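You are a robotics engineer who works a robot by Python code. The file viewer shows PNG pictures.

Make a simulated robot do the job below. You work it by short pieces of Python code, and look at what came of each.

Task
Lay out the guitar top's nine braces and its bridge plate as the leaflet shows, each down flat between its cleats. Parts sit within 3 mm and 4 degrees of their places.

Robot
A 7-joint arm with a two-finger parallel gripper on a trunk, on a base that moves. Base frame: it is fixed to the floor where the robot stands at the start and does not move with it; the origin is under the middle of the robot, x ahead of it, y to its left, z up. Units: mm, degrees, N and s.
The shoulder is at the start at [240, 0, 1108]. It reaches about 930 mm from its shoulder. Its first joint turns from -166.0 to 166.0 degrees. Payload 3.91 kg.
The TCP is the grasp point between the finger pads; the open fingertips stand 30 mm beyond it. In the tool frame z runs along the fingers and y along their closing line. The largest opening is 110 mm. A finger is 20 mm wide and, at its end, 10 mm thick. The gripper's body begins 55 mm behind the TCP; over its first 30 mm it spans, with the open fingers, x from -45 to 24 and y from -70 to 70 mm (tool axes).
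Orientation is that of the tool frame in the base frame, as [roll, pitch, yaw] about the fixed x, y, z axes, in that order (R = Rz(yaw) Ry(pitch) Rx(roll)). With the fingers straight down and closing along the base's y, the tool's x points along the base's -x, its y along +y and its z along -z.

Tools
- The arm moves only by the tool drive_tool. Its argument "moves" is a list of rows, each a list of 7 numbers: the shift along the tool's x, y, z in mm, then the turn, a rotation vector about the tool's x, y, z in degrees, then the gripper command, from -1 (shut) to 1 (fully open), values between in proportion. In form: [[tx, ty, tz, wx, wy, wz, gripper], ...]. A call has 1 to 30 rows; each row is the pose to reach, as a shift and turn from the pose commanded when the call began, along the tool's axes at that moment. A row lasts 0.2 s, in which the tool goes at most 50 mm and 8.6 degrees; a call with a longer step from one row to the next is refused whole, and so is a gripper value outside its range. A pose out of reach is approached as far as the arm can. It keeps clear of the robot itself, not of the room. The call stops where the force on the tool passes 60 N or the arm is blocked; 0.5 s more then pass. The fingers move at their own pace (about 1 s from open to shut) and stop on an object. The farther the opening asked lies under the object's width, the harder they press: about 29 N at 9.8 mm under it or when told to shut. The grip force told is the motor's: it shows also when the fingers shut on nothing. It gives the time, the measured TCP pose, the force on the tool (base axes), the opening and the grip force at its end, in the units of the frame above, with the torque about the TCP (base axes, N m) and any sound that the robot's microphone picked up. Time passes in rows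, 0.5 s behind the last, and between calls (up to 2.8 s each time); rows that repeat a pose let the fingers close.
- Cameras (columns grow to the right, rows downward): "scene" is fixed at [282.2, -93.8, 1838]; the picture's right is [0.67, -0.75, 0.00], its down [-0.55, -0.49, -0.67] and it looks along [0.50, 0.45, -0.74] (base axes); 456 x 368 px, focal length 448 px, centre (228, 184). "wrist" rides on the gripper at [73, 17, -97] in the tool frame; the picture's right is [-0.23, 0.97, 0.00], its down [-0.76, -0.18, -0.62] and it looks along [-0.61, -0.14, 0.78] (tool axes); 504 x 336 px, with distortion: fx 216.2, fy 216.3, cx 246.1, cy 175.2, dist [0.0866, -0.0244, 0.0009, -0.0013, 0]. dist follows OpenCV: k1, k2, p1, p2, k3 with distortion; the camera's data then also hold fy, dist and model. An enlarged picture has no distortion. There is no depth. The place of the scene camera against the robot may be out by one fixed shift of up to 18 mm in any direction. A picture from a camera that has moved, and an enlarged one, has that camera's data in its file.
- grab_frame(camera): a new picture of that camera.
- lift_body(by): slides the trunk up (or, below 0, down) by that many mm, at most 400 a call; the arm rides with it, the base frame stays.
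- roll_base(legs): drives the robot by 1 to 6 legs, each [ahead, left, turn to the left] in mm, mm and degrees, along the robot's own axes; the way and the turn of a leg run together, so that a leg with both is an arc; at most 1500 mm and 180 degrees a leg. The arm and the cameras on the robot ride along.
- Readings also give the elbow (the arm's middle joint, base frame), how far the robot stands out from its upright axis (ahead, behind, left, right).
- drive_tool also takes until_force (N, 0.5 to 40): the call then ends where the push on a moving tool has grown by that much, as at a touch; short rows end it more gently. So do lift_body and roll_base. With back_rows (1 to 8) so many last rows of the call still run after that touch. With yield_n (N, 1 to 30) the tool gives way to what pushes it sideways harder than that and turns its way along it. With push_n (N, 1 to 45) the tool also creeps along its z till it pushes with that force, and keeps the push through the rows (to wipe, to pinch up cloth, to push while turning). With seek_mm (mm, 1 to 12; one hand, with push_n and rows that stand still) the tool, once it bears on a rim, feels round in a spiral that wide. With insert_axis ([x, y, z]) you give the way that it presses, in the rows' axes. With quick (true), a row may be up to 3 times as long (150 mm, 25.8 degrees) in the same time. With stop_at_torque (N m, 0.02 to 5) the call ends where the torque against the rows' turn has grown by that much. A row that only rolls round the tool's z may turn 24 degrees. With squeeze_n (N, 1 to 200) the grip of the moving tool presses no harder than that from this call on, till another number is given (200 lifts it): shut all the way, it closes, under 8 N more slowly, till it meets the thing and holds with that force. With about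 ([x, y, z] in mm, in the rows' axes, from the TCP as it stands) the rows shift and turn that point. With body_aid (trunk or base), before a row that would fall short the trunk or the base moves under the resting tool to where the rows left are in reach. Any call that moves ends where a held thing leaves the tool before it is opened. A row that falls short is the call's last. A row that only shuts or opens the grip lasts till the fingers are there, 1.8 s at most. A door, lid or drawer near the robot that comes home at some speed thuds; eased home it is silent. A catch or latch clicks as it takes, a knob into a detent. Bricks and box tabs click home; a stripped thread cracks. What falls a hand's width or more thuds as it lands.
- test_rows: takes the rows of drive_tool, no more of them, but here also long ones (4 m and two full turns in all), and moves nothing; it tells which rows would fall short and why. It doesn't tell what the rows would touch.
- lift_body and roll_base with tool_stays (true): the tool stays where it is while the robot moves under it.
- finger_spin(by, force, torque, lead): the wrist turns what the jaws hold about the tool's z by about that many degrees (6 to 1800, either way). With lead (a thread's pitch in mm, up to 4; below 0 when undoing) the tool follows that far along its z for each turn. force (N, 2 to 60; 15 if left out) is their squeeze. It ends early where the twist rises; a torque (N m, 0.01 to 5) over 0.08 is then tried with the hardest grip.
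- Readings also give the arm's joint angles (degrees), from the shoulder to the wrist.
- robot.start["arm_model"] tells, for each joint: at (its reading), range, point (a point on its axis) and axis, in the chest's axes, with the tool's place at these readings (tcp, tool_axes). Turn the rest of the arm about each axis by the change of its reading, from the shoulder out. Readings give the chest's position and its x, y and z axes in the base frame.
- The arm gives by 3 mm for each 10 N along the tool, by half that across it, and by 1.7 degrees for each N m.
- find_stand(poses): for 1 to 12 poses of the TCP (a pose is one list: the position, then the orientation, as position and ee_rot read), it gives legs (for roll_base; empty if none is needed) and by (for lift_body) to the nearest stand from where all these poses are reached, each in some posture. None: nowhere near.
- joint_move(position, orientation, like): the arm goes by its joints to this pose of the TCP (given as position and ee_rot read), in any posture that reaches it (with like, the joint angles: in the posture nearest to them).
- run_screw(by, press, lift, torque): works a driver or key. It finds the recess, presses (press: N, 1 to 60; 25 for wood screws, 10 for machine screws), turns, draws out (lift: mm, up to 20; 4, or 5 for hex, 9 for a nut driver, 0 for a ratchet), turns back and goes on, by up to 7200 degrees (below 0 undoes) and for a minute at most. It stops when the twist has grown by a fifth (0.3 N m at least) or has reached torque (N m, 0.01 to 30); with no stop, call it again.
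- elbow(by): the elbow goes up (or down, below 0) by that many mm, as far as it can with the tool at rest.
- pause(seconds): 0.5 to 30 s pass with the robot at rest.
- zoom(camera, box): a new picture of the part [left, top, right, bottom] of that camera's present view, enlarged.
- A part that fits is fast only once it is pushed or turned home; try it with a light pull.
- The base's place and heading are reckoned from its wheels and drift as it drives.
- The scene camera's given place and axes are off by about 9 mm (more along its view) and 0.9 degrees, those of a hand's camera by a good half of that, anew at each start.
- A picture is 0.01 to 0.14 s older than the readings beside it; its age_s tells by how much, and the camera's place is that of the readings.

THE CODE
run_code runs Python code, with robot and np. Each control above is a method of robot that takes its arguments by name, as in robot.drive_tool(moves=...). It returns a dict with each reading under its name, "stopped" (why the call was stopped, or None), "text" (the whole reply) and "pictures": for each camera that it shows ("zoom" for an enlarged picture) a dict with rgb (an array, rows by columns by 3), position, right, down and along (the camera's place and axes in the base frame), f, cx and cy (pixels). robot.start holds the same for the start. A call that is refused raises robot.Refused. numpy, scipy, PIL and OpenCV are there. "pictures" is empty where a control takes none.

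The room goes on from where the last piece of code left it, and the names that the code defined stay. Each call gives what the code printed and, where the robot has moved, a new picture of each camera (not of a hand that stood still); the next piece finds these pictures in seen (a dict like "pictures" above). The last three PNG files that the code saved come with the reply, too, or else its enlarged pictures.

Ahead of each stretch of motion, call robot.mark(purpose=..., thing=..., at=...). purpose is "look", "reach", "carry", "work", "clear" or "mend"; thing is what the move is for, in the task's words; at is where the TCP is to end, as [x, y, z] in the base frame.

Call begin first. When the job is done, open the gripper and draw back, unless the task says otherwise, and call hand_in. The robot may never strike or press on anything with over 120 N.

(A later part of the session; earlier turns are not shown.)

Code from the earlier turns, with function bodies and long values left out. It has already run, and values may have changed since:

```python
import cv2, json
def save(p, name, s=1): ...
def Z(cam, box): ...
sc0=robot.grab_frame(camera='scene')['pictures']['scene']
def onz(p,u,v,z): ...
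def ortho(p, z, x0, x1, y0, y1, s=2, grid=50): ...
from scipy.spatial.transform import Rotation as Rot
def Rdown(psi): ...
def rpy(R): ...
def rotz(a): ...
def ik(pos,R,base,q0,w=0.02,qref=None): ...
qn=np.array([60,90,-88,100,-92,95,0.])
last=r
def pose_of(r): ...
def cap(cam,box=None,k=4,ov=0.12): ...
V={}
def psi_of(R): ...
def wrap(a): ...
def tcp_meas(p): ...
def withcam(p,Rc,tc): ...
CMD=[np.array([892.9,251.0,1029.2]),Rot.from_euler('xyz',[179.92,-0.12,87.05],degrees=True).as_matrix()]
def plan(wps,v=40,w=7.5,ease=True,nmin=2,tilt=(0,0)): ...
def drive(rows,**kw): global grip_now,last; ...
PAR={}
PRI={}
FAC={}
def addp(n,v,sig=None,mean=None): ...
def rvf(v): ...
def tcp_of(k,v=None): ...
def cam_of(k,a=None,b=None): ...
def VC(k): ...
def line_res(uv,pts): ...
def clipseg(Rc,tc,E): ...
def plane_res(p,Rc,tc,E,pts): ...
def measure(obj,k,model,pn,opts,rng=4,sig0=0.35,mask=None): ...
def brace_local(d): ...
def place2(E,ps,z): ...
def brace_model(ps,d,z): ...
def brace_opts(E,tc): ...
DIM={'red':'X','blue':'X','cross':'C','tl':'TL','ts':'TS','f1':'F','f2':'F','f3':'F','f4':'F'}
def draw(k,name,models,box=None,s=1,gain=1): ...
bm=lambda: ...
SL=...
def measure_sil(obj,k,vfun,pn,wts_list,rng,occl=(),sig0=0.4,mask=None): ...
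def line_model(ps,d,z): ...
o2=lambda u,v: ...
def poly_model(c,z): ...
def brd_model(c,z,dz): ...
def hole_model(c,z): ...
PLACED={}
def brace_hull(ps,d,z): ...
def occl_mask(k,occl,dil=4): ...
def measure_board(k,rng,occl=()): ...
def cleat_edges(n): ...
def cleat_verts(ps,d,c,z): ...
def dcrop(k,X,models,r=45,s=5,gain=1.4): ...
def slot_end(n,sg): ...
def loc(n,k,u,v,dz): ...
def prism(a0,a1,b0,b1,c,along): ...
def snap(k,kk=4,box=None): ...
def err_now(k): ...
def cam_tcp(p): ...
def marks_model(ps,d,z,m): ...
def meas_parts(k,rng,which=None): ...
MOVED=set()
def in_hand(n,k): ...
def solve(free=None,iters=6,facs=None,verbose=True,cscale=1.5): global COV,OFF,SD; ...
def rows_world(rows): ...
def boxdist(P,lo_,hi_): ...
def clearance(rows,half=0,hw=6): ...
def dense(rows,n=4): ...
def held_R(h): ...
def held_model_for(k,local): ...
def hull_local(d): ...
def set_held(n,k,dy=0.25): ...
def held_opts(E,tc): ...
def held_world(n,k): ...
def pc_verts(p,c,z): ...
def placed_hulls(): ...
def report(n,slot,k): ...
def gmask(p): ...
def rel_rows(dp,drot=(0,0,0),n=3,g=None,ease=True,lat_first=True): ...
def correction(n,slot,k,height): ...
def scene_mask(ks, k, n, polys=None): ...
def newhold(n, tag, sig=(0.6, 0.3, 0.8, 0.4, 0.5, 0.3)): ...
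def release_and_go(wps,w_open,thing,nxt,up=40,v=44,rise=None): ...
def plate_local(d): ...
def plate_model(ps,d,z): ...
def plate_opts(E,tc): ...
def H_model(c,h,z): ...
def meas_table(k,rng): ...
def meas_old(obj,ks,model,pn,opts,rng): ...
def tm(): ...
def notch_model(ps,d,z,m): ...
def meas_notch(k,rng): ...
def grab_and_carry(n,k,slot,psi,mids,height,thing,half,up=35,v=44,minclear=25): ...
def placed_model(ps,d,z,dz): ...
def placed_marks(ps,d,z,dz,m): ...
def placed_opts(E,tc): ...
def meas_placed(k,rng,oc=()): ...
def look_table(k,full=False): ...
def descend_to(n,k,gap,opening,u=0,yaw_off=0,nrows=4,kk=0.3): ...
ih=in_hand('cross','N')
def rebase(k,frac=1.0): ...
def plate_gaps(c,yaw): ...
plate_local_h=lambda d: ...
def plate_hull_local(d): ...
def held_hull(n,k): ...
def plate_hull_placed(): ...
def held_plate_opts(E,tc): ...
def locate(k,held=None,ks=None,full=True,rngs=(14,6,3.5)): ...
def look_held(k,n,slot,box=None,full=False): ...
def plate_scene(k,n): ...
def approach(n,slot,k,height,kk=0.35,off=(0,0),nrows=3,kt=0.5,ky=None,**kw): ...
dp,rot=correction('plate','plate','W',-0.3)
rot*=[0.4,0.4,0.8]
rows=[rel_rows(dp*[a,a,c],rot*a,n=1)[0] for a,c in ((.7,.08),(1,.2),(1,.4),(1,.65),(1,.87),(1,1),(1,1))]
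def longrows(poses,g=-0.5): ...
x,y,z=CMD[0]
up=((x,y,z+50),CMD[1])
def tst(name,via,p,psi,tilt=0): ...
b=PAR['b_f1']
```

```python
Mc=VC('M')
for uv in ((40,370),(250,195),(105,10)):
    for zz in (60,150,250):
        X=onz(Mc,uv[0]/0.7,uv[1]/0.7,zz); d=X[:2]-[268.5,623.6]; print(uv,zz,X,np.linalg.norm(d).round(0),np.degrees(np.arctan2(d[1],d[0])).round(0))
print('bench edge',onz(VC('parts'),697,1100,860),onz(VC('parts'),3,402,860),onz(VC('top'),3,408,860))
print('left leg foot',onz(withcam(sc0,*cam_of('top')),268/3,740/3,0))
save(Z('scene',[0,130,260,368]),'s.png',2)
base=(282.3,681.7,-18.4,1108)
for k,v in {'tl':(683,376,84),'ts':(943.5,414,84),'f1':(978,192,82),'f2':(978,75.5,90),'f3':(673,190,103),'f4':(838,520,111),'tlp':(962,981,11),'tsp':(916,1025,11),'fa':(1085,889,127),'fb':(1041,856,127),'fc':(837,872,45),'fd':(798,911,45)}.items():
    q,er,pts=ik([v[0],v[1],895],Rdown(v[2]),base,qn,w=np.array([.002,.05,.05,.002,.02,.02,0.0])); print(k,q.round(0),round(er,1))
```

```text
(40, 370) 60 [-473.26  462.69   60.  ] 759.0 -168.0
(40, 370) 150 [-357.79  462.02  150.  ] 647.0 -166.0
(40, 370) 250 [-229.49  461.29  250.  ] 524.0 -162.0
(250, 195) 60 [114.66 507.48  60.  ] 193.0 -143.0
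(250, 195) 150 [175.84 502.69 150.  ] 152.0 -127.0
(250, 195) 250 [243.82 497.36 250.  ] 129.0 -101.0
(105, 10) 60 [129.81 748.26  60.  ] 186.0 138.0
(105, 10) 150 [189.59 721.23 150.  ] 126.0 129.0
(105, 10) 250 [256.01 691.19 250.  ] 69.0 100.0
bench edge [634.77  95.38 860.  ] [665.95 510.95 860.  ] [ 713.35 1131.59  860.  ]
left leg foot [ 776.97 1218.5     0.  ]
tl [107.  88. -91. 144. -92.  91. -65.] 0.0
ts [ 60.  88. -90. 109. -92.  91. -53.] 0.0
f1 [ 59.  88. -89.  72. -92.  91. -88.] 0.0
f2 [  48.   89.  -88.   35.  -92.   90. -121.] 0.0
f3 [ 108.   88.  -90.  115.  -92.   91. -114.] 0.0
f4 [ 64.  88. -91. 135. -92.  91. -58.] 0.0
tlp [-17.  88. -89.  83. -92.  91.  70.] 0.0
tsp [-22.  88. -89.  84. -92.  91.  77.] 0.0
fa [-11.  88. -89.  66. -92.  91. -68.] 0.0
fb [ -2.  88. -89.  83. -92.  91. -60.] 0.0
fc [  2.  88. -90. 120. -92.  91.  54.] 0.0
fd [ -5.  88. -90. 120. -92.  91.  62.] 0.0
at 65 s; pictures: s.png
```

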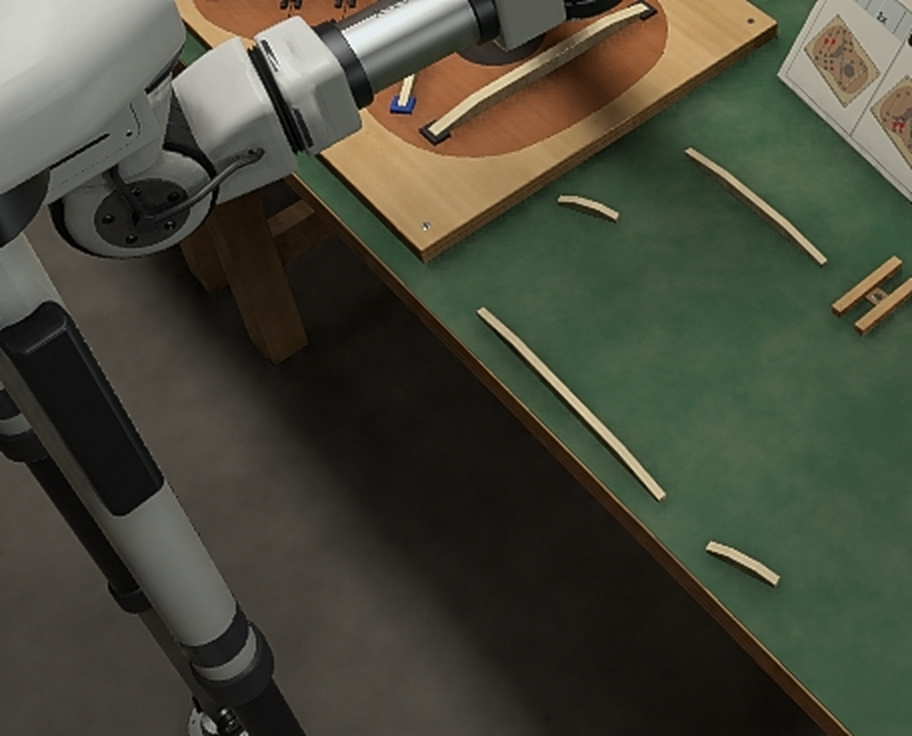

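```python
x,y,z=CMD[0]; ps=psi_of(CMD[1])
rows=plan([(x,y,z+40,ps,54),(850,690,975,143,40),(744,456.7,950,102.3,28)],v=44)
t=robot.test_rows(moves=rows)['text']; print(t); assert t.startswith('every')
robot.mark(purpose='reach', thing='long tone bar', at=[683.,376.,950.])
r=drive(rows); b0=np.array(r['robot x, y, heading']); p0_,R0__=pose_of(r)
r=robot.roll_base(legs=[[4.1,59.6,-18.0]]); last=r; print(r['text'])
b1=np.array(r['robot x, y, heading']); Rz_=rotz(b1[2]-b0[2])
CMD[0]=Rz_@(CMD[0]-[*b0[:2],0])+[*b1[:2],0]; CMD[1]=Rz_@CMD[1]; print(CMD[0],rpy(CMD[1]))
```

```text
every row is in reach
rows 15 t 69.1 pos [744.  455.2 948.5] psi 102.40 | read-cmd [-0.  -1.5 -1.5] [ 0.26 -0.25  0.1 ]
   F [-0.6, 0.0, 1.3] T [-0.01, 0.0, -0.01] w 29.2 gf 0.1 q [107.9, 93.9, -81.9, 143.7, -81.2, 91.3, -66.5] chest [409.5, 624.4, 1108.1] stopped None
   ["joints allow a turn about the tool's z of: [210.0, -100.0]"]
t: 70.7
position: [685.0, 378.2, 949.1]
ee_rot: [179.7, 0.0, 84.9]
contact_force: [0.3, -0.6, -0.5]
ft_torque: [0.01, 0.0, 0.01]
width: 29.2
grasp_force: 0.0
joint angles: [107.9, 93.9, -81.9, 143.7, -81.2, 91.3, -66.5]
elbow: [331.9, 296.9, 1137.6]
trunk travel left (down, up): [-624.0, 59.0]
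robot x, y, heading: [284.3, 685.2, -17.8]
stands out: [534.0, 340.0, 340.0, 423.0]
chest position: [417.5, 639.6, 1108.5]
chest axes: [[0.9515, -0.3075, 0.0002], [0.3075, 0.9515, 0.0002], [-0.0003, -0.0001, 1.0]]
[688.13 383.74 950.  ] [180.   -0.   84.9]
at 71 s; pictures: scene, wrist
```

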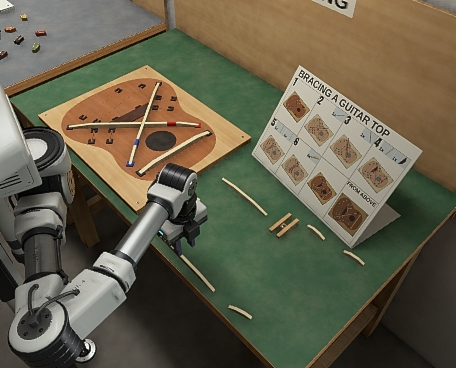

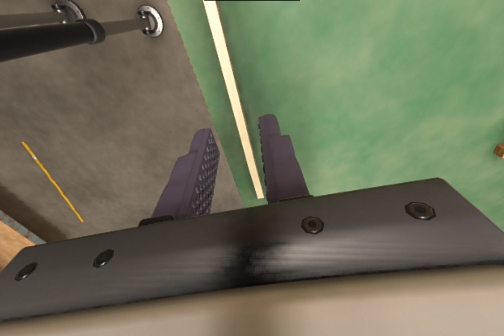

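```python
ODO=[np.eye(3),np.zeros(3)]
def addview(k,cmd=None):
    p=V[k]; t,R=tcp_meas(p); p['traw'],p['Rraw']=t,R; p['t0'],p['R0']=ODO[0]@t+ODO[1],ODO[0]@R; p['cmd']=cmd
    addp('v_'+k,np.zeros(6),[1.0,1.0,.7,.13,.13,.2])
snap('Y'); PRI['v_Y']=(np.zeros(6),np.array([6,6,.7,.13,.13,.6]))
draw('Y','s0.png',tm(),s=0.7)
V['SY']=cap('scene',box=[50,60,230,200],k=6); draw('SY','SH.png',[plate_model(PAR['s_plate'],PAR['d_P'],PAR['zb']+PAR['dzp'])[:4]],box=(250,180,750,480),s=3,gain=1.3)
for rng in (25,10,5,3):
    meas_table('Y',rng); solve(free=['v_Y'],iters=6,verbose=rng<4)
print(PAR['v_Y'],SD['v_Y']); ih=in_hand('tl','Y'); print(ih[0],rpy(ih[1]))
draw('Y','s.png',tm(),s=0.7);
```

```text
solve it 3 cost 2.1 nres 12 step 0.001
[ 0.06  0.65  0.24  0.02  0.04 -0.02] [0.18 0.35 0.4  0.12 0.11 0.04]
[ 8.92 -1.77 88.71] [-179.78   -0.09    0.51]
at 71 s; pictures: s0.png, SH.png, s.png
```

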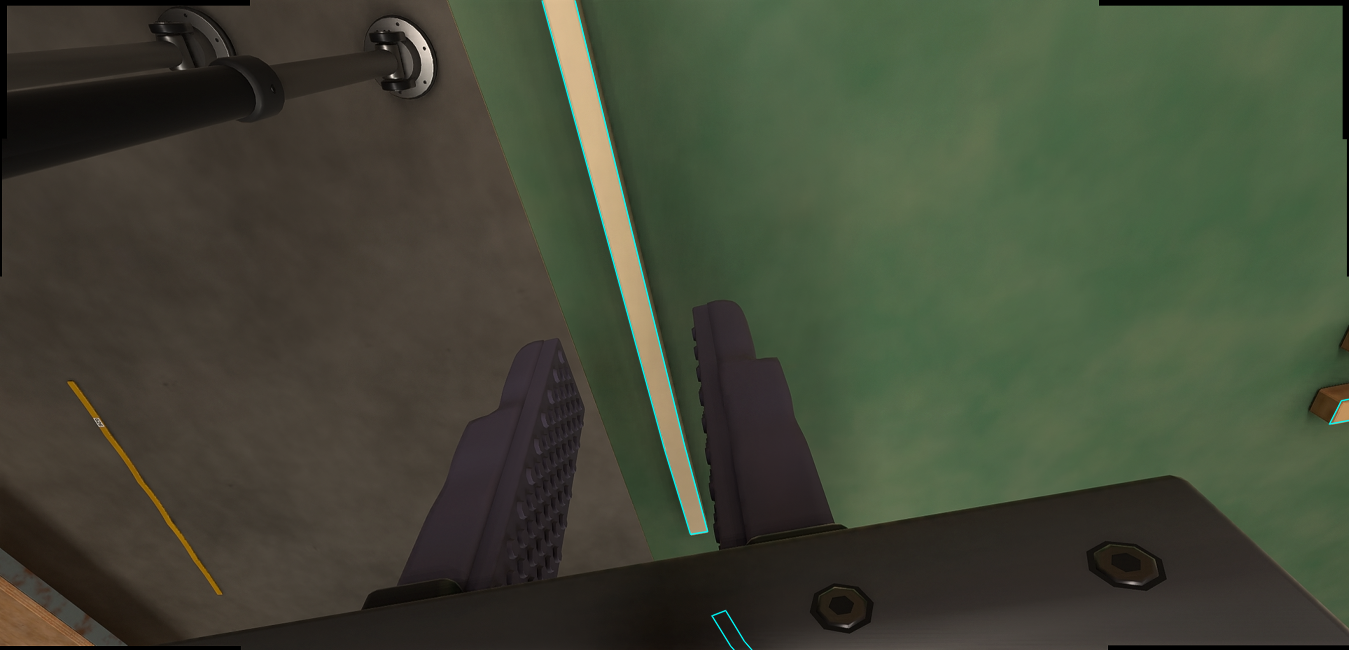

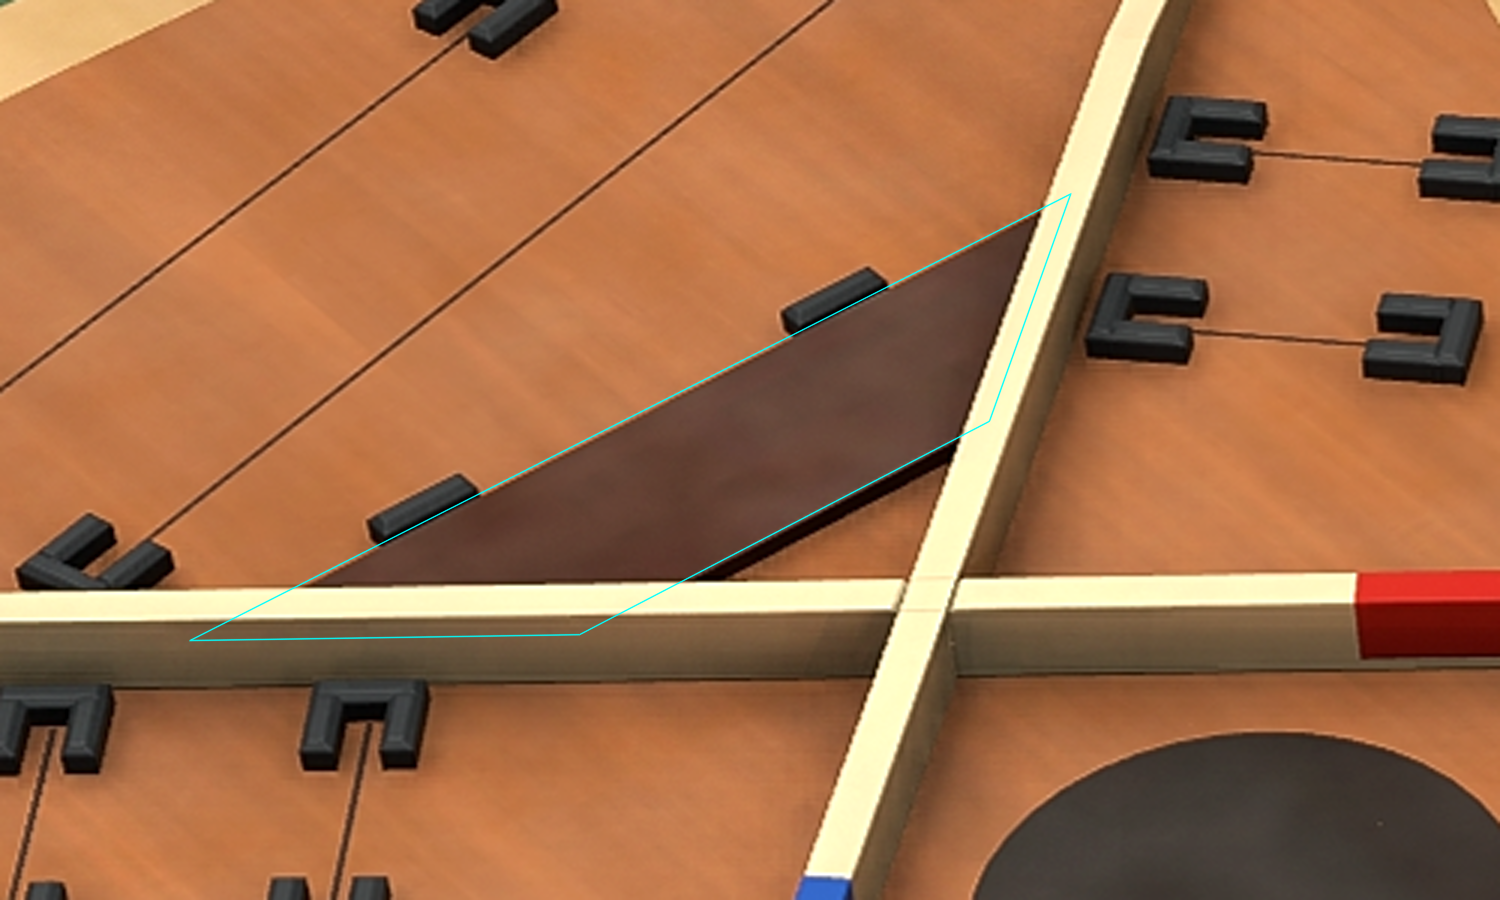

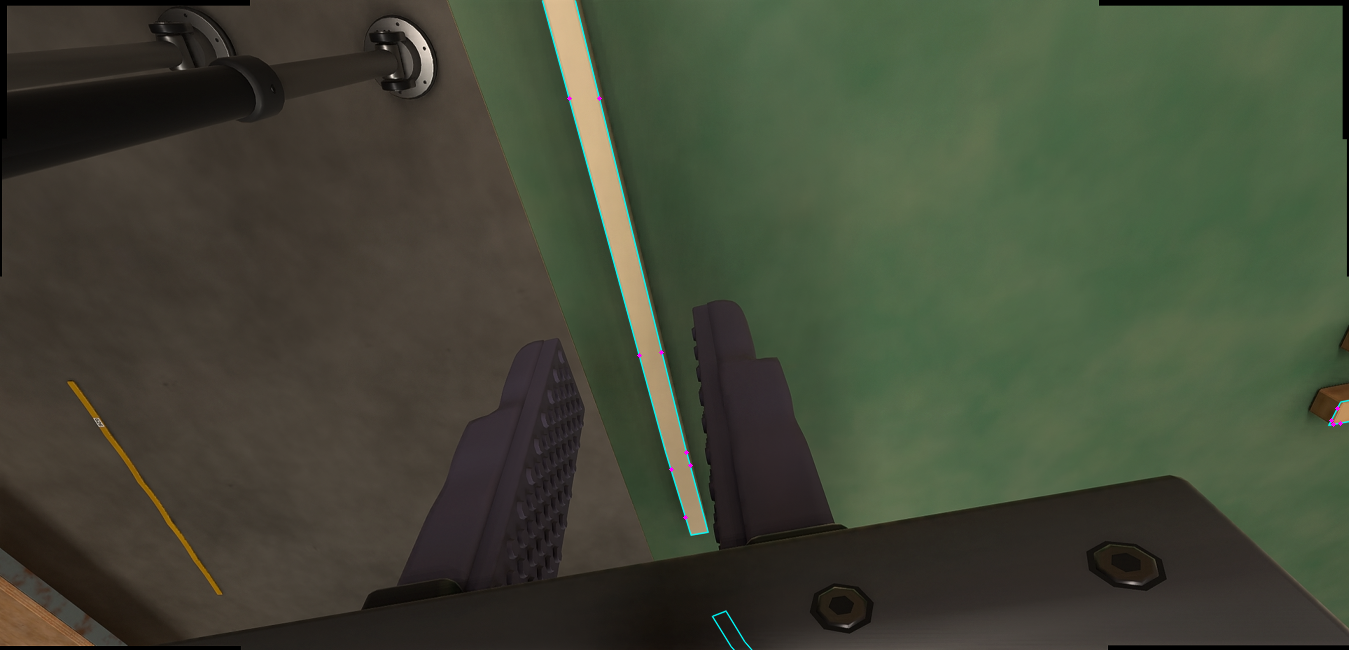

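```python
rebase('Y'); CMD[0]+=[0,0.3,0.7]; CMD[1]=Rdown(psi_of(CMD[1])-0.05)
b=PAR['b_tl']; t,R=tcp_of('Y'); print(robot.test_rows(moves=rel_rows([*(b[:2]-9*rotz(b[2])[:2,0]-t[:2]),-57],[0,0,-0.5],4))['text'])
r=descend_to('tl','Y',2.5,26,u=-9)
look_table('Za'); ih=in_hand('tl','Za'); print(ih[0],rpy(ih[1]),SD['v_Za'])
# the mat's mottling ties this picture to the hover picture
def mat_shift(k1,k2,c,half=70):
    ims=[]
    for k in (k1,k2):
        p=VC(k); q=dict(p); m=(gmask(V[k])).astype(np.uint8)*255; q['rgb']=np.dstack([m]*3)
        im=ortho(p,PAR['zt'][0],c[0]-half,c[0]+half,c[1]-half,c[1]+half,2,0).astype(np.float32); mm=ortho(q,PAR['zt'][0],c[0]-half,c[0]+half,c[1]-half,c[1]+half,2,0)[...,0]>250
        mm&=cv2.erode((im[...,1]>im[...,0]*1.1).astype(np.uint8),np.ones((13,13),np.uint8))>0
        g=np.log(im[...,0]+5)-np.log(im[...,1]+5); w=mm.astype(np.float32)
        lp=lambda s:cv2.GaussianBlur(g*w,(0,0),s)/(cv2.GaussianBlur(w,(0,0),s)+1e-6)
        ims.append(((lp(2)-lp(14))*w,mm))
    best=np.zeros((17,17))
    for i in range(17):
        for j in range(17):
            a=ims[0][0]; b_=np.roll(ims[1][0],(i-8,j-8),(0,1)); m=ims[0][1]&np.roll(ims[1][1],(i-8,j-8),(0,1))
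            best[i,j]=np.corrcoef(a[m],b_[m])[0,1]
    i,j=np.unravel_index(best.argmax(),best.shape); pk=lambda a,b,c:0.5*(a-c)/(a-2*b+c)
    if 0<i<16 and 0<j<16: return -(i-8+pk(*best[i-1:i+2,j]))/2,-(j-8+pk(*best[i,j-1:j+2]))/2,best.max()
    return None
print('shift to add to the second view (x,y,corr)',mat_shift('Y','Za',(740,400)))
```

```text
every row is in reach
shift [ -1.51  -0.01 -56.2 ] [-0.03  0.11 -0.48]
rows 4 t 71.8 pos [683.8 376.5 891.5] psi 84.30 | read-cmd [ 0.71 -2.86 -1.96] [ 0.21 -0.33 -0.06]
   F [-0.1, 0.3, -0.5] T [0.01, -0.02, -0.01] w 26.0 gf 0.1 q [108.1, 90.7, -92.7, 144.1, -91.7, 87.7, -66.2] chest [417.7, 639.9, 1108.5] stopped None
   ["joints allow a turn about the tool's z of: [240.0, -100.0]"]
solve it 5 cost 3.2 nres 4 step 0.005
err (array([-0.24, -2.13, -1.69]), array([ 0.25, -0.28, -0.07]))
[10.92 -0.05 31.55] [-179.86   -0.23   -0.08] [0.15 1.   0.55 0.13 0.13 0.06]
shift to add to the second view (x,y,corr) (np.float64(0.07493494707423036), np.float64(0.23716285260403902), np.float64(0.9586960944538874))
at 72 s; pictures: scene, wrist, s.png
```

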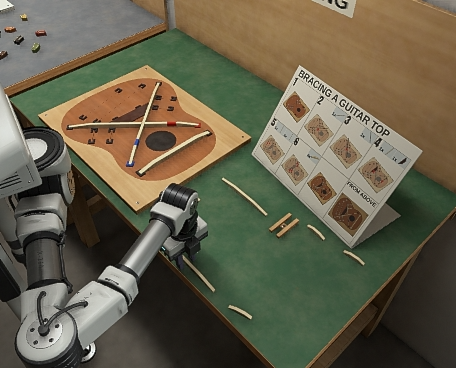

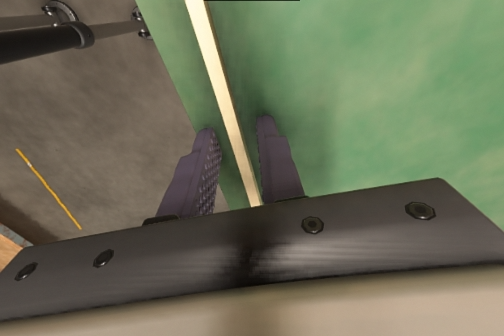

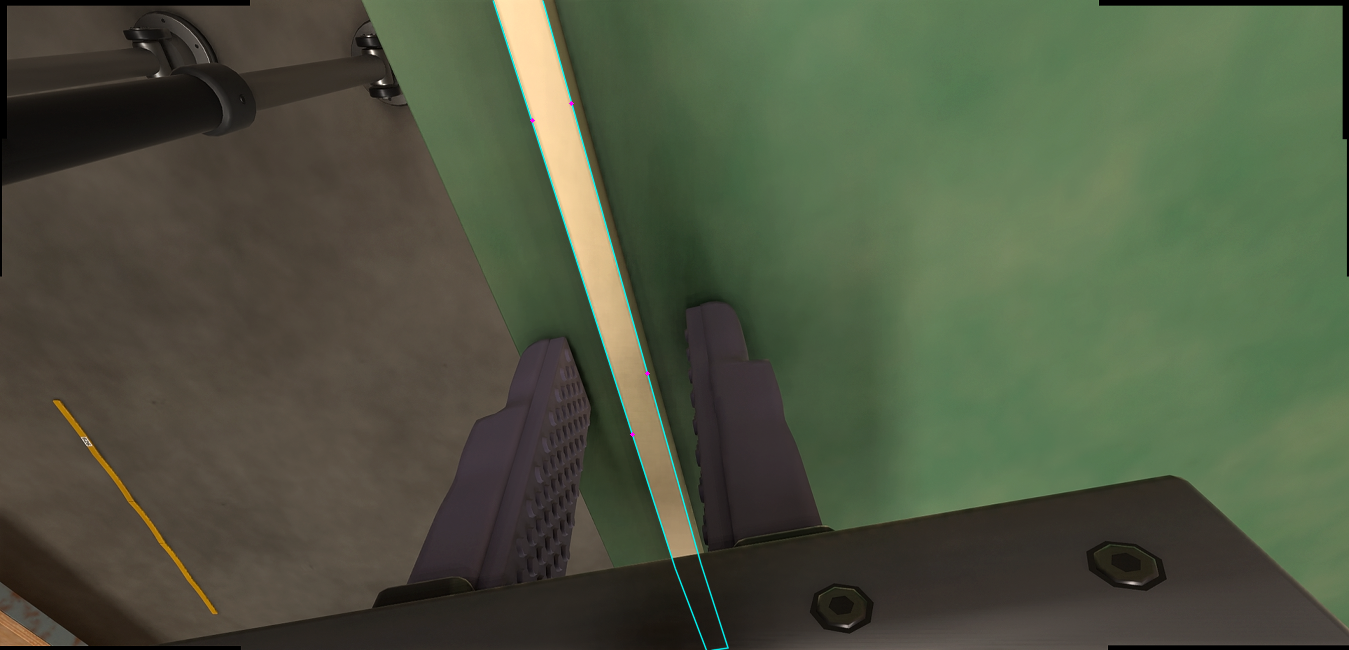

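```python
PAR['v_Za'][:2]+=[0.07,0.24]
CMD[0]+=[0,-1.2,-1.2]; CMD[1]=rvf(np.array([0.1,-0.2,0]))@CMD[1]
def obstacle_pts():
    P=[]
    for n in PLACED:
        if n in SL:
            d=PAR['d_'+SL[n][0]]; u=np.arange(-d[0]/2,d[0]/2,3.); h=np.interp(np.abs(u),[0,d[0]/2-d[4],d[0]/2],[d[2],d[2],d[3]])
            for v in (-d[1]/2,d[1]/2): P.append(place2(np.c_[u,np.full(len(u),v),h+0.5],PAR['s_'+n],PAR['zb'][0]))
    for n in SL: P.append(cleat_verts(PAR['s_'+n],PAR['d_'+SL[n][0]],PAR['cl'],PAR['zb']).reshape(-1,3))
    P.append(pc_verts(PAR['pc'],PAR['cl'],PAR['zb']).reshape(-1,3))
    return np.vstack(P)
def low_clear(rows,n=None,skip=0):
    O=obstacle_pts(); out=[]
    for (t,R),row in list(zip(rows_world(rows),rows))[skip:]:
        P=(O-t)@R; w=max((row[6]+1)*55,7)/2; d=[boxdist(P,np.array([-10,-w-11,-55]),np.array([10,w+11,30]))]
        if n: h=PAR['h_'+n]; dd=PAR['d_'+DIM[n]]; d.append(boxdist(P,np.array([h[0]-dd[0]/2,-dd[1]/2,h[2]-dd[2]]),np.array([h[0]+dd[0]/2,dd[1]/2,h[2]])))
        out.append(d)
    return np.array(out).min(0)
def grab_and_carry(n,k,slot,psi,mids,height,thing,half,up=35,v=44,minclear=25,sx=0.35):
    set_held(n,k); PRI['h_'+n][1][0]=sx
    s=PAR['s_'+slot]; h=PAR['h_'+n]; a=s[2] if abs(wrap(s[2]-psi))<90 else s[2]+180; a=psi+wrap(a-psi)
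    hov=s[:2]-h[0]*rotz(a)[:2,0]
    r=drive([[0,0,0,0,0,0,-1]]); w=PAR['d_'+DIM[n]][1]; assert abs(r['width']-w)<3, r['width']
    x,y,z=CMD[0]; ps=psi_of(CMD[1]); zh=PAR['zb'][0]+h[2]+height
    d=np.array(mids[-1][:2])-hov; d=d/np.linalg.norm(d)*12
    wp=[(x,y,z+up,ps,0)]+[(*m,0) for m in mids]+[(*(hov+d),zh+24,a+0.02*(mids[-1][3]-a),0),(*hov,zh,a,0)]
    rows=plan(wp,v=v); c=clearance(dense(rows),half); c2=low_clear(dense(rows),n); print('clear',c,c2,len(rows)); assert c.min()>minclear and c2.min()>3.5
    t=robot.test_rows(moves=rows)['text']; assert t.startswith('every'),t
    robot.mark(purpose='carry', thing=thing, at=[float(hov[0]),float(hov[1]),float(PAR['zb'][0]+h[2])])
    MOVED.add(n); return drive(rows)
r=grab_and_carry('tl','Za','tl',11.07,[(800,600,968,55)],13,'long tone bar',130,sx=0.6)
look_held('Zb','tl','tl');
```

```text
rows 1 t 72.8 pos [683.9 376.5 891.6] psi 84.30 | read-cmd [ 0.81 -1.66 -0.66] [ 0.11 -0.13 -0.06]
   F [0.4, -0.5, 0.4] T [0.01, 0.02, -0.02] w 6.1 gf 29.0 q [108.1, 90.7, -92.7, 144.1, -91.7, 87.7, -66.2] chest [417.8, 639.9, 1108.5] stopped None
   ['mean force: [-0.17, -0.23, 0.17]', "joints allow a turn about the tool's z of: [240.0, -100.0]"]
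clear [291.88 275.5  278.07 277.51] [33.99  7.37] 19
Traceback (most recent call last):
  File "code59", line 32, in <module>
    r=grab_and_carry('tl','Za','tl',11.07,[(800,600,968,55)],13,'long tone bar',130,sx=0.6)
  File "code59", line 29, in grab_and_carry
    t=robot.test_rows(moves=rows)['text']; assert t.startswith('every'),t
                                                  ~~~~~~~~~~~~^^^^^^^^^
AssertionError: would fall short: row 4, 5, 6, 7 (row 4: joint 4 at its end (1 is at the shoulder); short by 21.0 mm and 2.0 degrees; another posture of the arm reaches the last pose; with body_aid the robot looks for a place from which the rows are in reach)
at 73 s; pictures: scene, wrist
```

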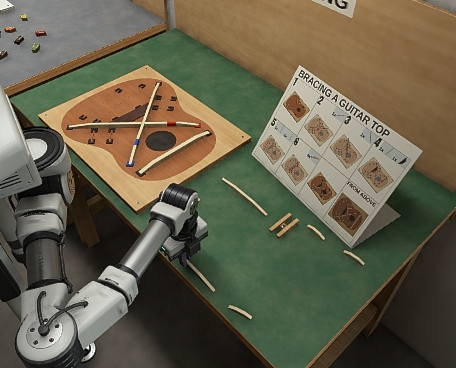

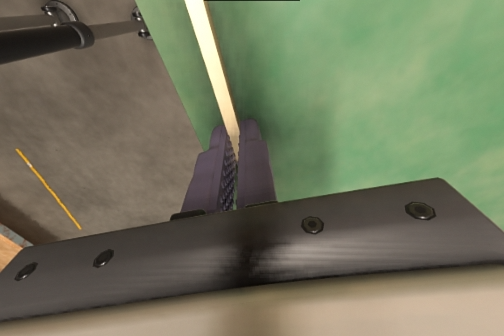

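```python
def carry_rows(n,slot,psi,mids,height,half,up=35,v=44,minclear=25):
    s=PAR['s_'+slot]; h=PAR['h_'+n]; a=s[2] if abs(wrap(s[2]-psi))<90 else s[2]+180; a=psi+wrap(a-psi)
    hov=s[:2]-h[0]*rotz(a)[:2,0]
    x,y,z=CMD[0]; ps=psi_of(CMD[1]); zh=PAR['zb'][0]+h[2]+height
    d=np.array(mids[-1][:2])-hov; d=d/np.linalg.norm(d)*12
    wp=[(x,y,z+up,ps,0)]+[(*m,0) for m in mids]+[(*(hov+d),zh+24,a+0.02*(mids[-1][3]-a),0),(*hov,zh,a,0)]
    rows=plan(wp,v=v); rows=[r_[:6]+[-1.0] for r_ in rows]; c=clearance(dense(rows),half); c2=low_clear(dense(rows),n); print('clear',c,c2,len(rows)); assert c.min()>minclear and c2.min()>3.5
    t=robot.test_rows(moves=rows)['text']; assert t.startswith('every'),t
    return rows,[float(hov[0]),float(hov[1]),float(PAR['zb'][0]+h[2])]
def grab_and_carry(n,k,slot,psi,mids,height,thing,half,sx=0.35,closed=False,**kw):
    if not closed: set_held(n,k); PRI['h_'+n][1][0]=sx
    rows,at=carry_rows(n,slot,psi,mids,height,half,**kw)
    if not closed:
        r=drive([[0,0,0,0,0,0,-1]]); w=PAR['d_'+DIM[n]][1]; assert abs(r['width']-w)<3, r['width']
    robot.mark(purpose='carry', thing=thing, at=at)
    MOVED.add(n); return drive(rows)
r=grab_and_carry('tl','Za','tl',11.07,[(785,455,958,72),(880,700,968,40)],13,'long tone bar',130,closed=True)
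look_held('Zb','tl','tl');
```

```text
clear [244.26 234.79 234.45 233.35] [36.81  7.37] 19
rows 19 t 77.1 pos [948.9 980.5 922.8] psi 11.30 | read-cmd [-2.04  0.87 -1.62] [ 0.14 -0.18  0.07]
   F [0.8, -0.3, 0.9] T [-0.01, 0.0, 0.0] w 6.1 gf 28.8 q [-16.2, 103.7, -102.5, 86.6, -75.5, 78.6, 70.7] chest [417.9, 640.9, 1111.2] stopped None
   ["joints allow a turn about the tool's z of: [110.0, -240.0]"]
solve it 4 cost 172.0 nres 178 step 0.005
err (array([-1.73,  1.76, -1.85]), array([ 0.2 , -0.13,  0.07])) h [10.22 -0.04 31.29  0.06  0.39  0.  ]
centre (along, across, up) [-1.72  2.21 11.44] rpy [0.24 0.22 0.08] ends [-1.72  2.37 10.99] [-1.72  2.05 11.89]
at 77 s; pictures: scene, wrist, dE.png, dS.png
```

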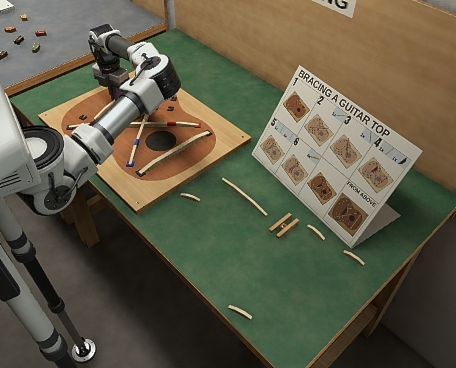

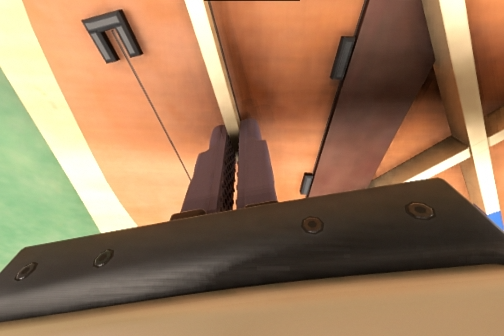

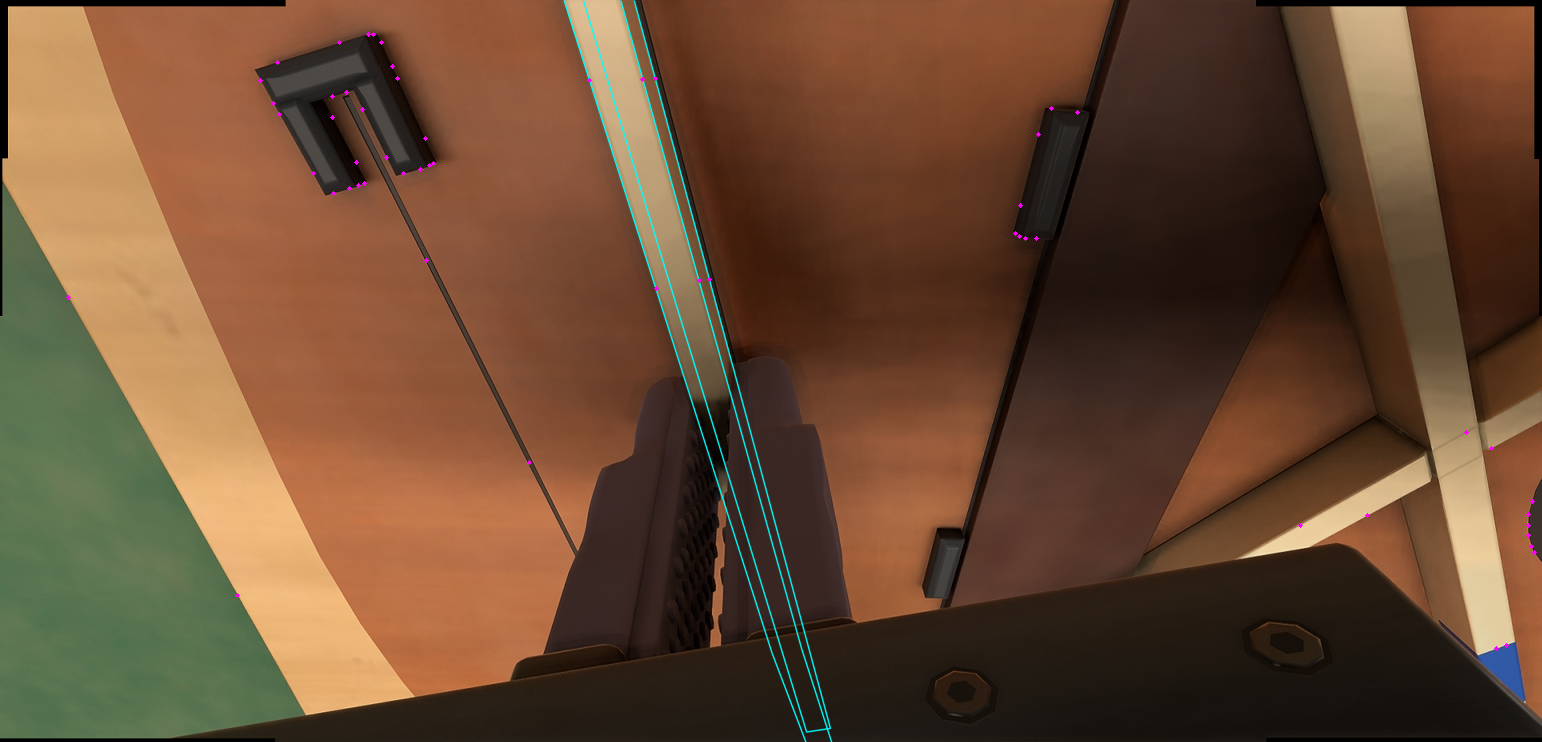

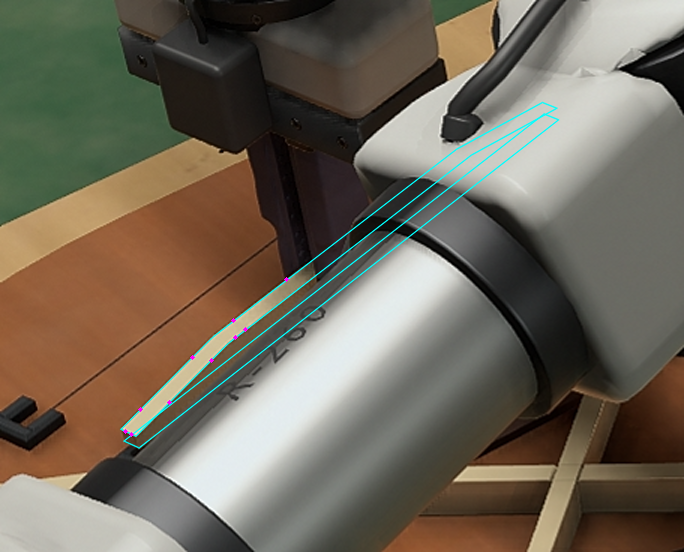

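```python
r=approach('tl','tl','Zb',7.8,kk=0.65,nrows=2)
look_held('Zc','tl','tl');
```

```text
centre (along, across, up) [-1.72  2.21 11.44] rpy [0.24 0.22 0.08] ends [-1.72  2.37 10.99] [-1.72  2.05 11.89]
step [ 1.37 -1.1  -3.68] [-0.1  -0.13 -0.05]
rows 2 t 77.8 pos [951.5 979.2 921. ] psi 11.30 | read-cmd [-0.81  0.67  0.26] [0.21 0.05 0.12]
   F [-0.3, 0.6, 0.2] T [-0.07, 0.0, -0.03] w 6.1 gf 28.7 q [-16.2, 103.5, -102.6, 86.3, -75.6, 78.5, 70.3] chest [418.0, 640.9, 1111.2] stopped None
   ["joints allow a turn about the tool's z of: [110.0, -240.0]"]
solve it 4 cost 184.0 nres 196 step 0.003
err (array([-0.5 ,  1.66, -0.43]), array([ 0.3 , -0.03,  0.21])) h [10.24 -0.02 31.34  0.06  0.45  0.05]
centre (along, across, up) [0.64 0.52 9.13] rpy [0.22 0.26 0.21] ends [0.64 0.96 8.6 ] [0.64 0.08 9.66]
at 78 s; pictures: scene, wrist, dE.png, dS.png
```

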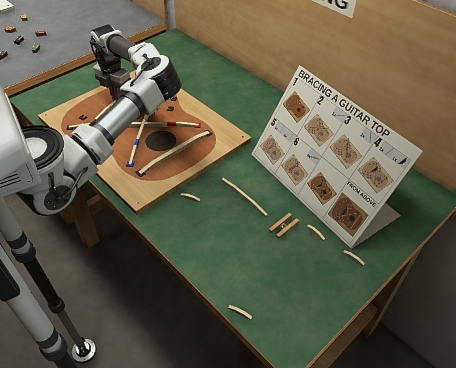

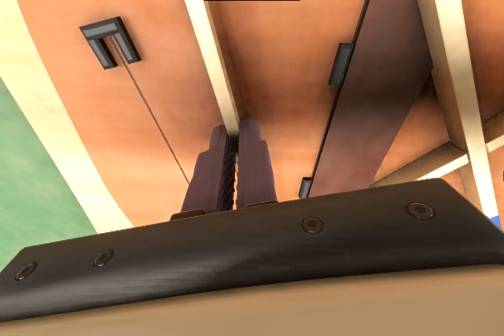

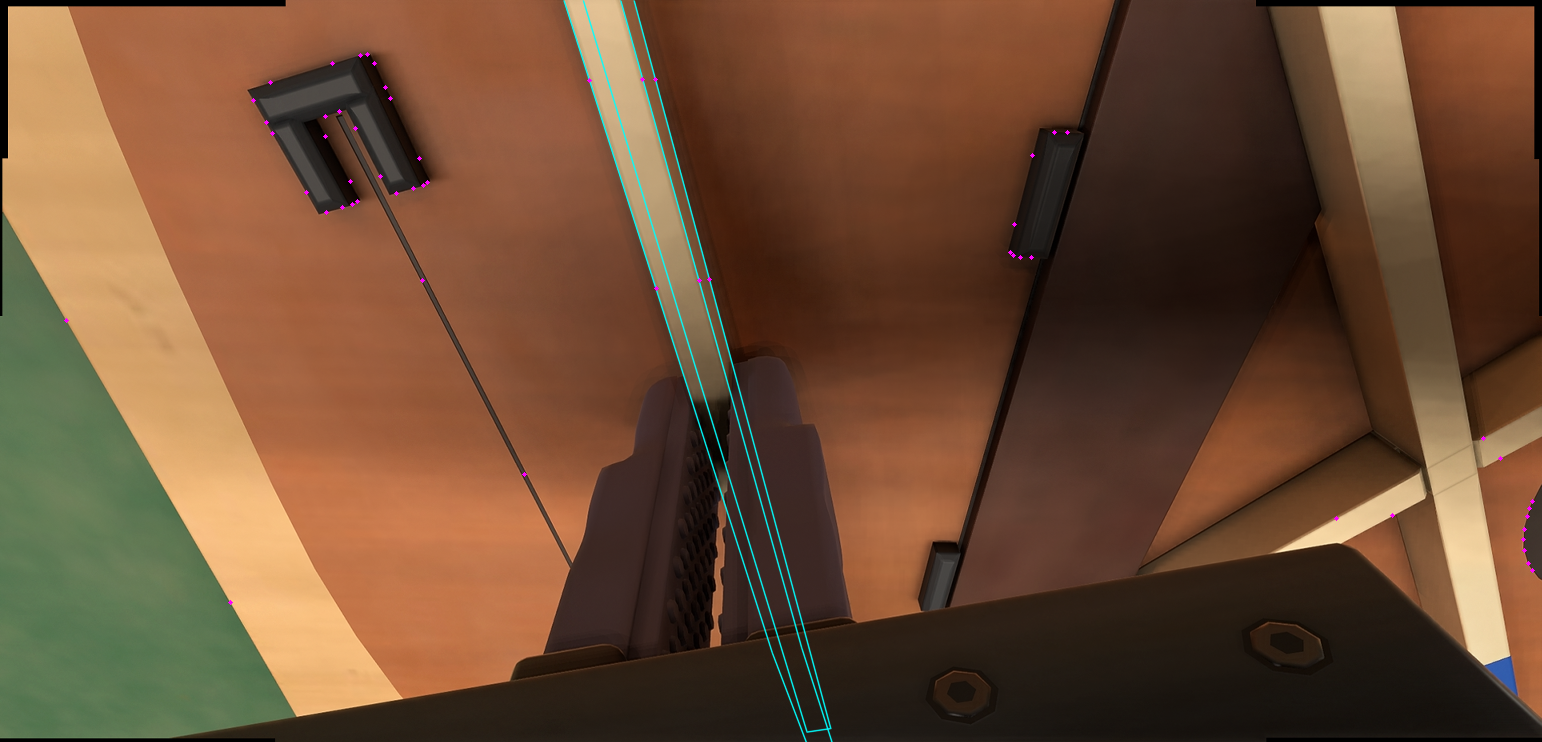

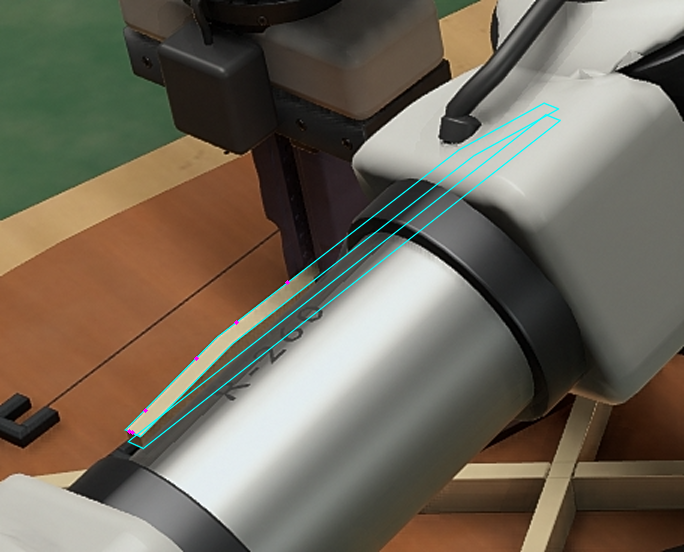

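```python
def seat(n,slot,k,press=0.9,off=(0,0),ky=1.0,kt=0.5,until=9):
    dp,rot=correction(n,slot,k,0.5-press); dp[:2]+=np.array(off); rot*=[kt,kt,ky]; print('step',dp,rot)
    rows=[rel_rows(dp*[a,a,c],rot*a,n=1)[0] for a,c in ((.7,.12),(1,.35),(1,.62),(1,.85),(1,1),(1,1))]
    r=drive(rows,until_force=until); return r
r=seat('tl','tl','Zc',press=1.4,off=(0.25,0))
newhold('tl','tl2',sig=(0.5,0.3,0.6,0.4,0.8,0.3)); look_held('Zd','tl2','tl');
```

```text
centre (along, across, up) [0.64 0.52 9.13] rpy [0.22 0.26 0.21] ends [0.64 0.96 8.6 ] [0.64 0.08 9.66]
step [ -0.44  -0.51 -10.08] [-0.08 -0.15 -0.21]
rows 6 t 79.2 pos [951.9 978.8 911.5] psi 11.00 | read-cmd [0.03 0.77 0.83] [-0.06 -0.07  0.03]
   F [-1.6, -0.8, 1.2] T [0.01, -0.1, 0.01] w 6.1 gf 29.1 q [-16.3, 102.9, -103.4, 86.5, -76.2, 78.0, 70.9] chest [417.8, 640.9, 1111.3] stopped None
   ["joints allow a turn about the tool's z of: [110.0, -240.0]"]
solve it 4 cost 165.6 nres 172 step 0.006
err (array([-0.93,  1.32,  0.89]), array([ 0.08, -0.  , -0.06])) h [10.25 -0.06 31.74  0.03  0.63  0.16]
centre (along, across, up) [-0.35 -0.36 -0.  ] rpy [-0.13  0.37 -0.17] ends [-0.35 -0.7  -0.78] [-0.34 -0.02  0.77]
at 79 s; pictures: scene, wrist, dE.png, dS.png
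```

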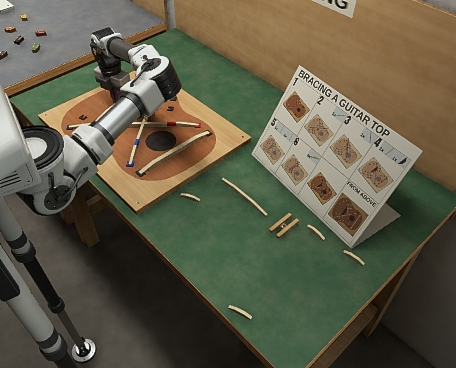

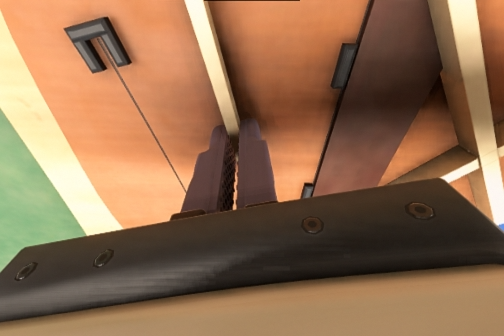

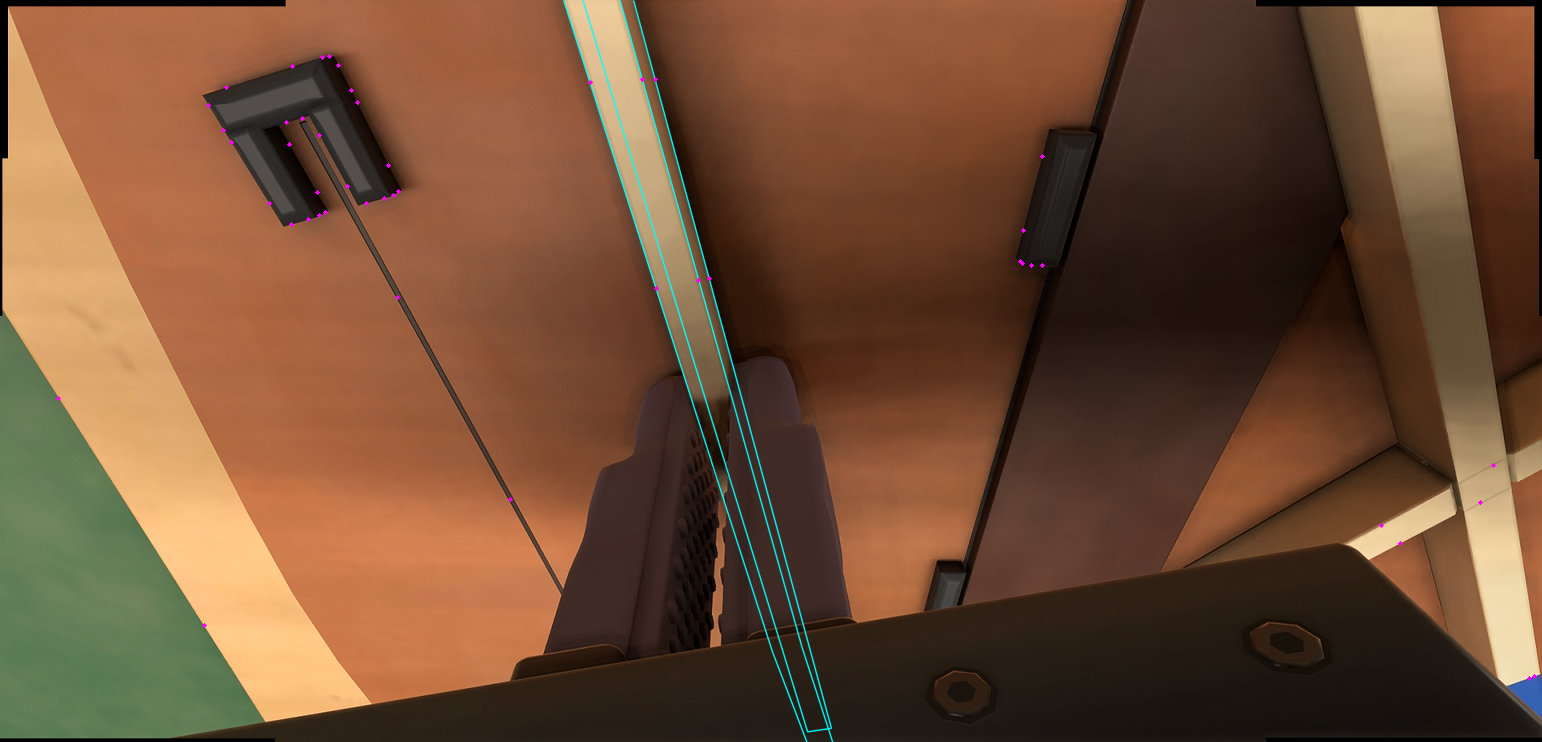

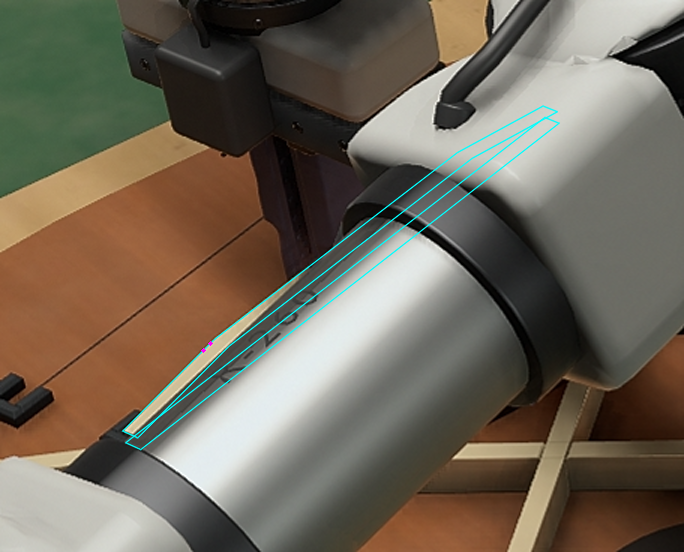

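```python
CMD[0]+=[-0.3,0.6,0]
b=PAR['b_ts']
r=release_and_go([(940,700,975,48,26),(b[0],b[1],938,b[2],26)],22,'long tone bar','short tone bar')
PLACED['tl']=1
look_table('Ze'); ih=in_hand('ts','Ze'); print(ih[0],rpy(ih[1]))
def check_board(k):
    V[k]=cap('scene',box=[50,60,230,200],k=6); scene_mask(k,None,None)
    draw(k,'SH.png',[placed_model(PAR['s_'+n],PAR['d_'+SL[n][0]],PAR['zb'],PAR['dzp'])[:8] for n in PLACED if n in SL],box=(60,100,1000,740),s=1.6,gain=1.2)
check_board('SZe')
```

```text
rows 1 t 80.0 pos [951.1 978.9 910.5] psi 10.90 | read-cmd [-0.47  0.27 -0.17] [-0.16 -0.09 -0.07]
   F [0.0, -0.7, 0.6] T [0.01, 0.01, 0.0] w 22.0 gf 0.0 q [-16.3, 102.9, -103.4, 86.5, -76.2, 77.9, 71.0] chest [417.9, 640.8, 1111.2] stopped None
   ['mean force: [0.0, 0.26, 1.25]', "joints allow a turn about the tool's z of: [110.0, -240.0]"]
clear [999.   105.7  120.37  99.7 ] 16
rows 16 t 83.6 pos [943.7 412.2 937.8] psi 84.60 | read-cmd [ 0.31 -1.96 -0.2 ] [-0.03 -0.3   0.09]
   F [0.2, -0.3, 0.4] T [-0.01, 0.0, 0.01] w 26.0 gf 0.1 q [61.7, 98.6, -90.7, 109.5, -82.3, 86.2, -55.1] chest [418.7, 639.9, 1106.6] stopped None
   ["joints allow a turn about the tool's z of: [230.0, -110.0]"]
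solve it 2 cost 5.6 nres 24 step 0.005
err (array([-0.58, -0.82,  0.56]), array([ 0.01, -0.31,  0.08]))
[ 0.82  0.08 78.3 ] [-179.69   -0.04    0.08]
at 84 s; pictures: scene, wrist, s.png, SH.png
```

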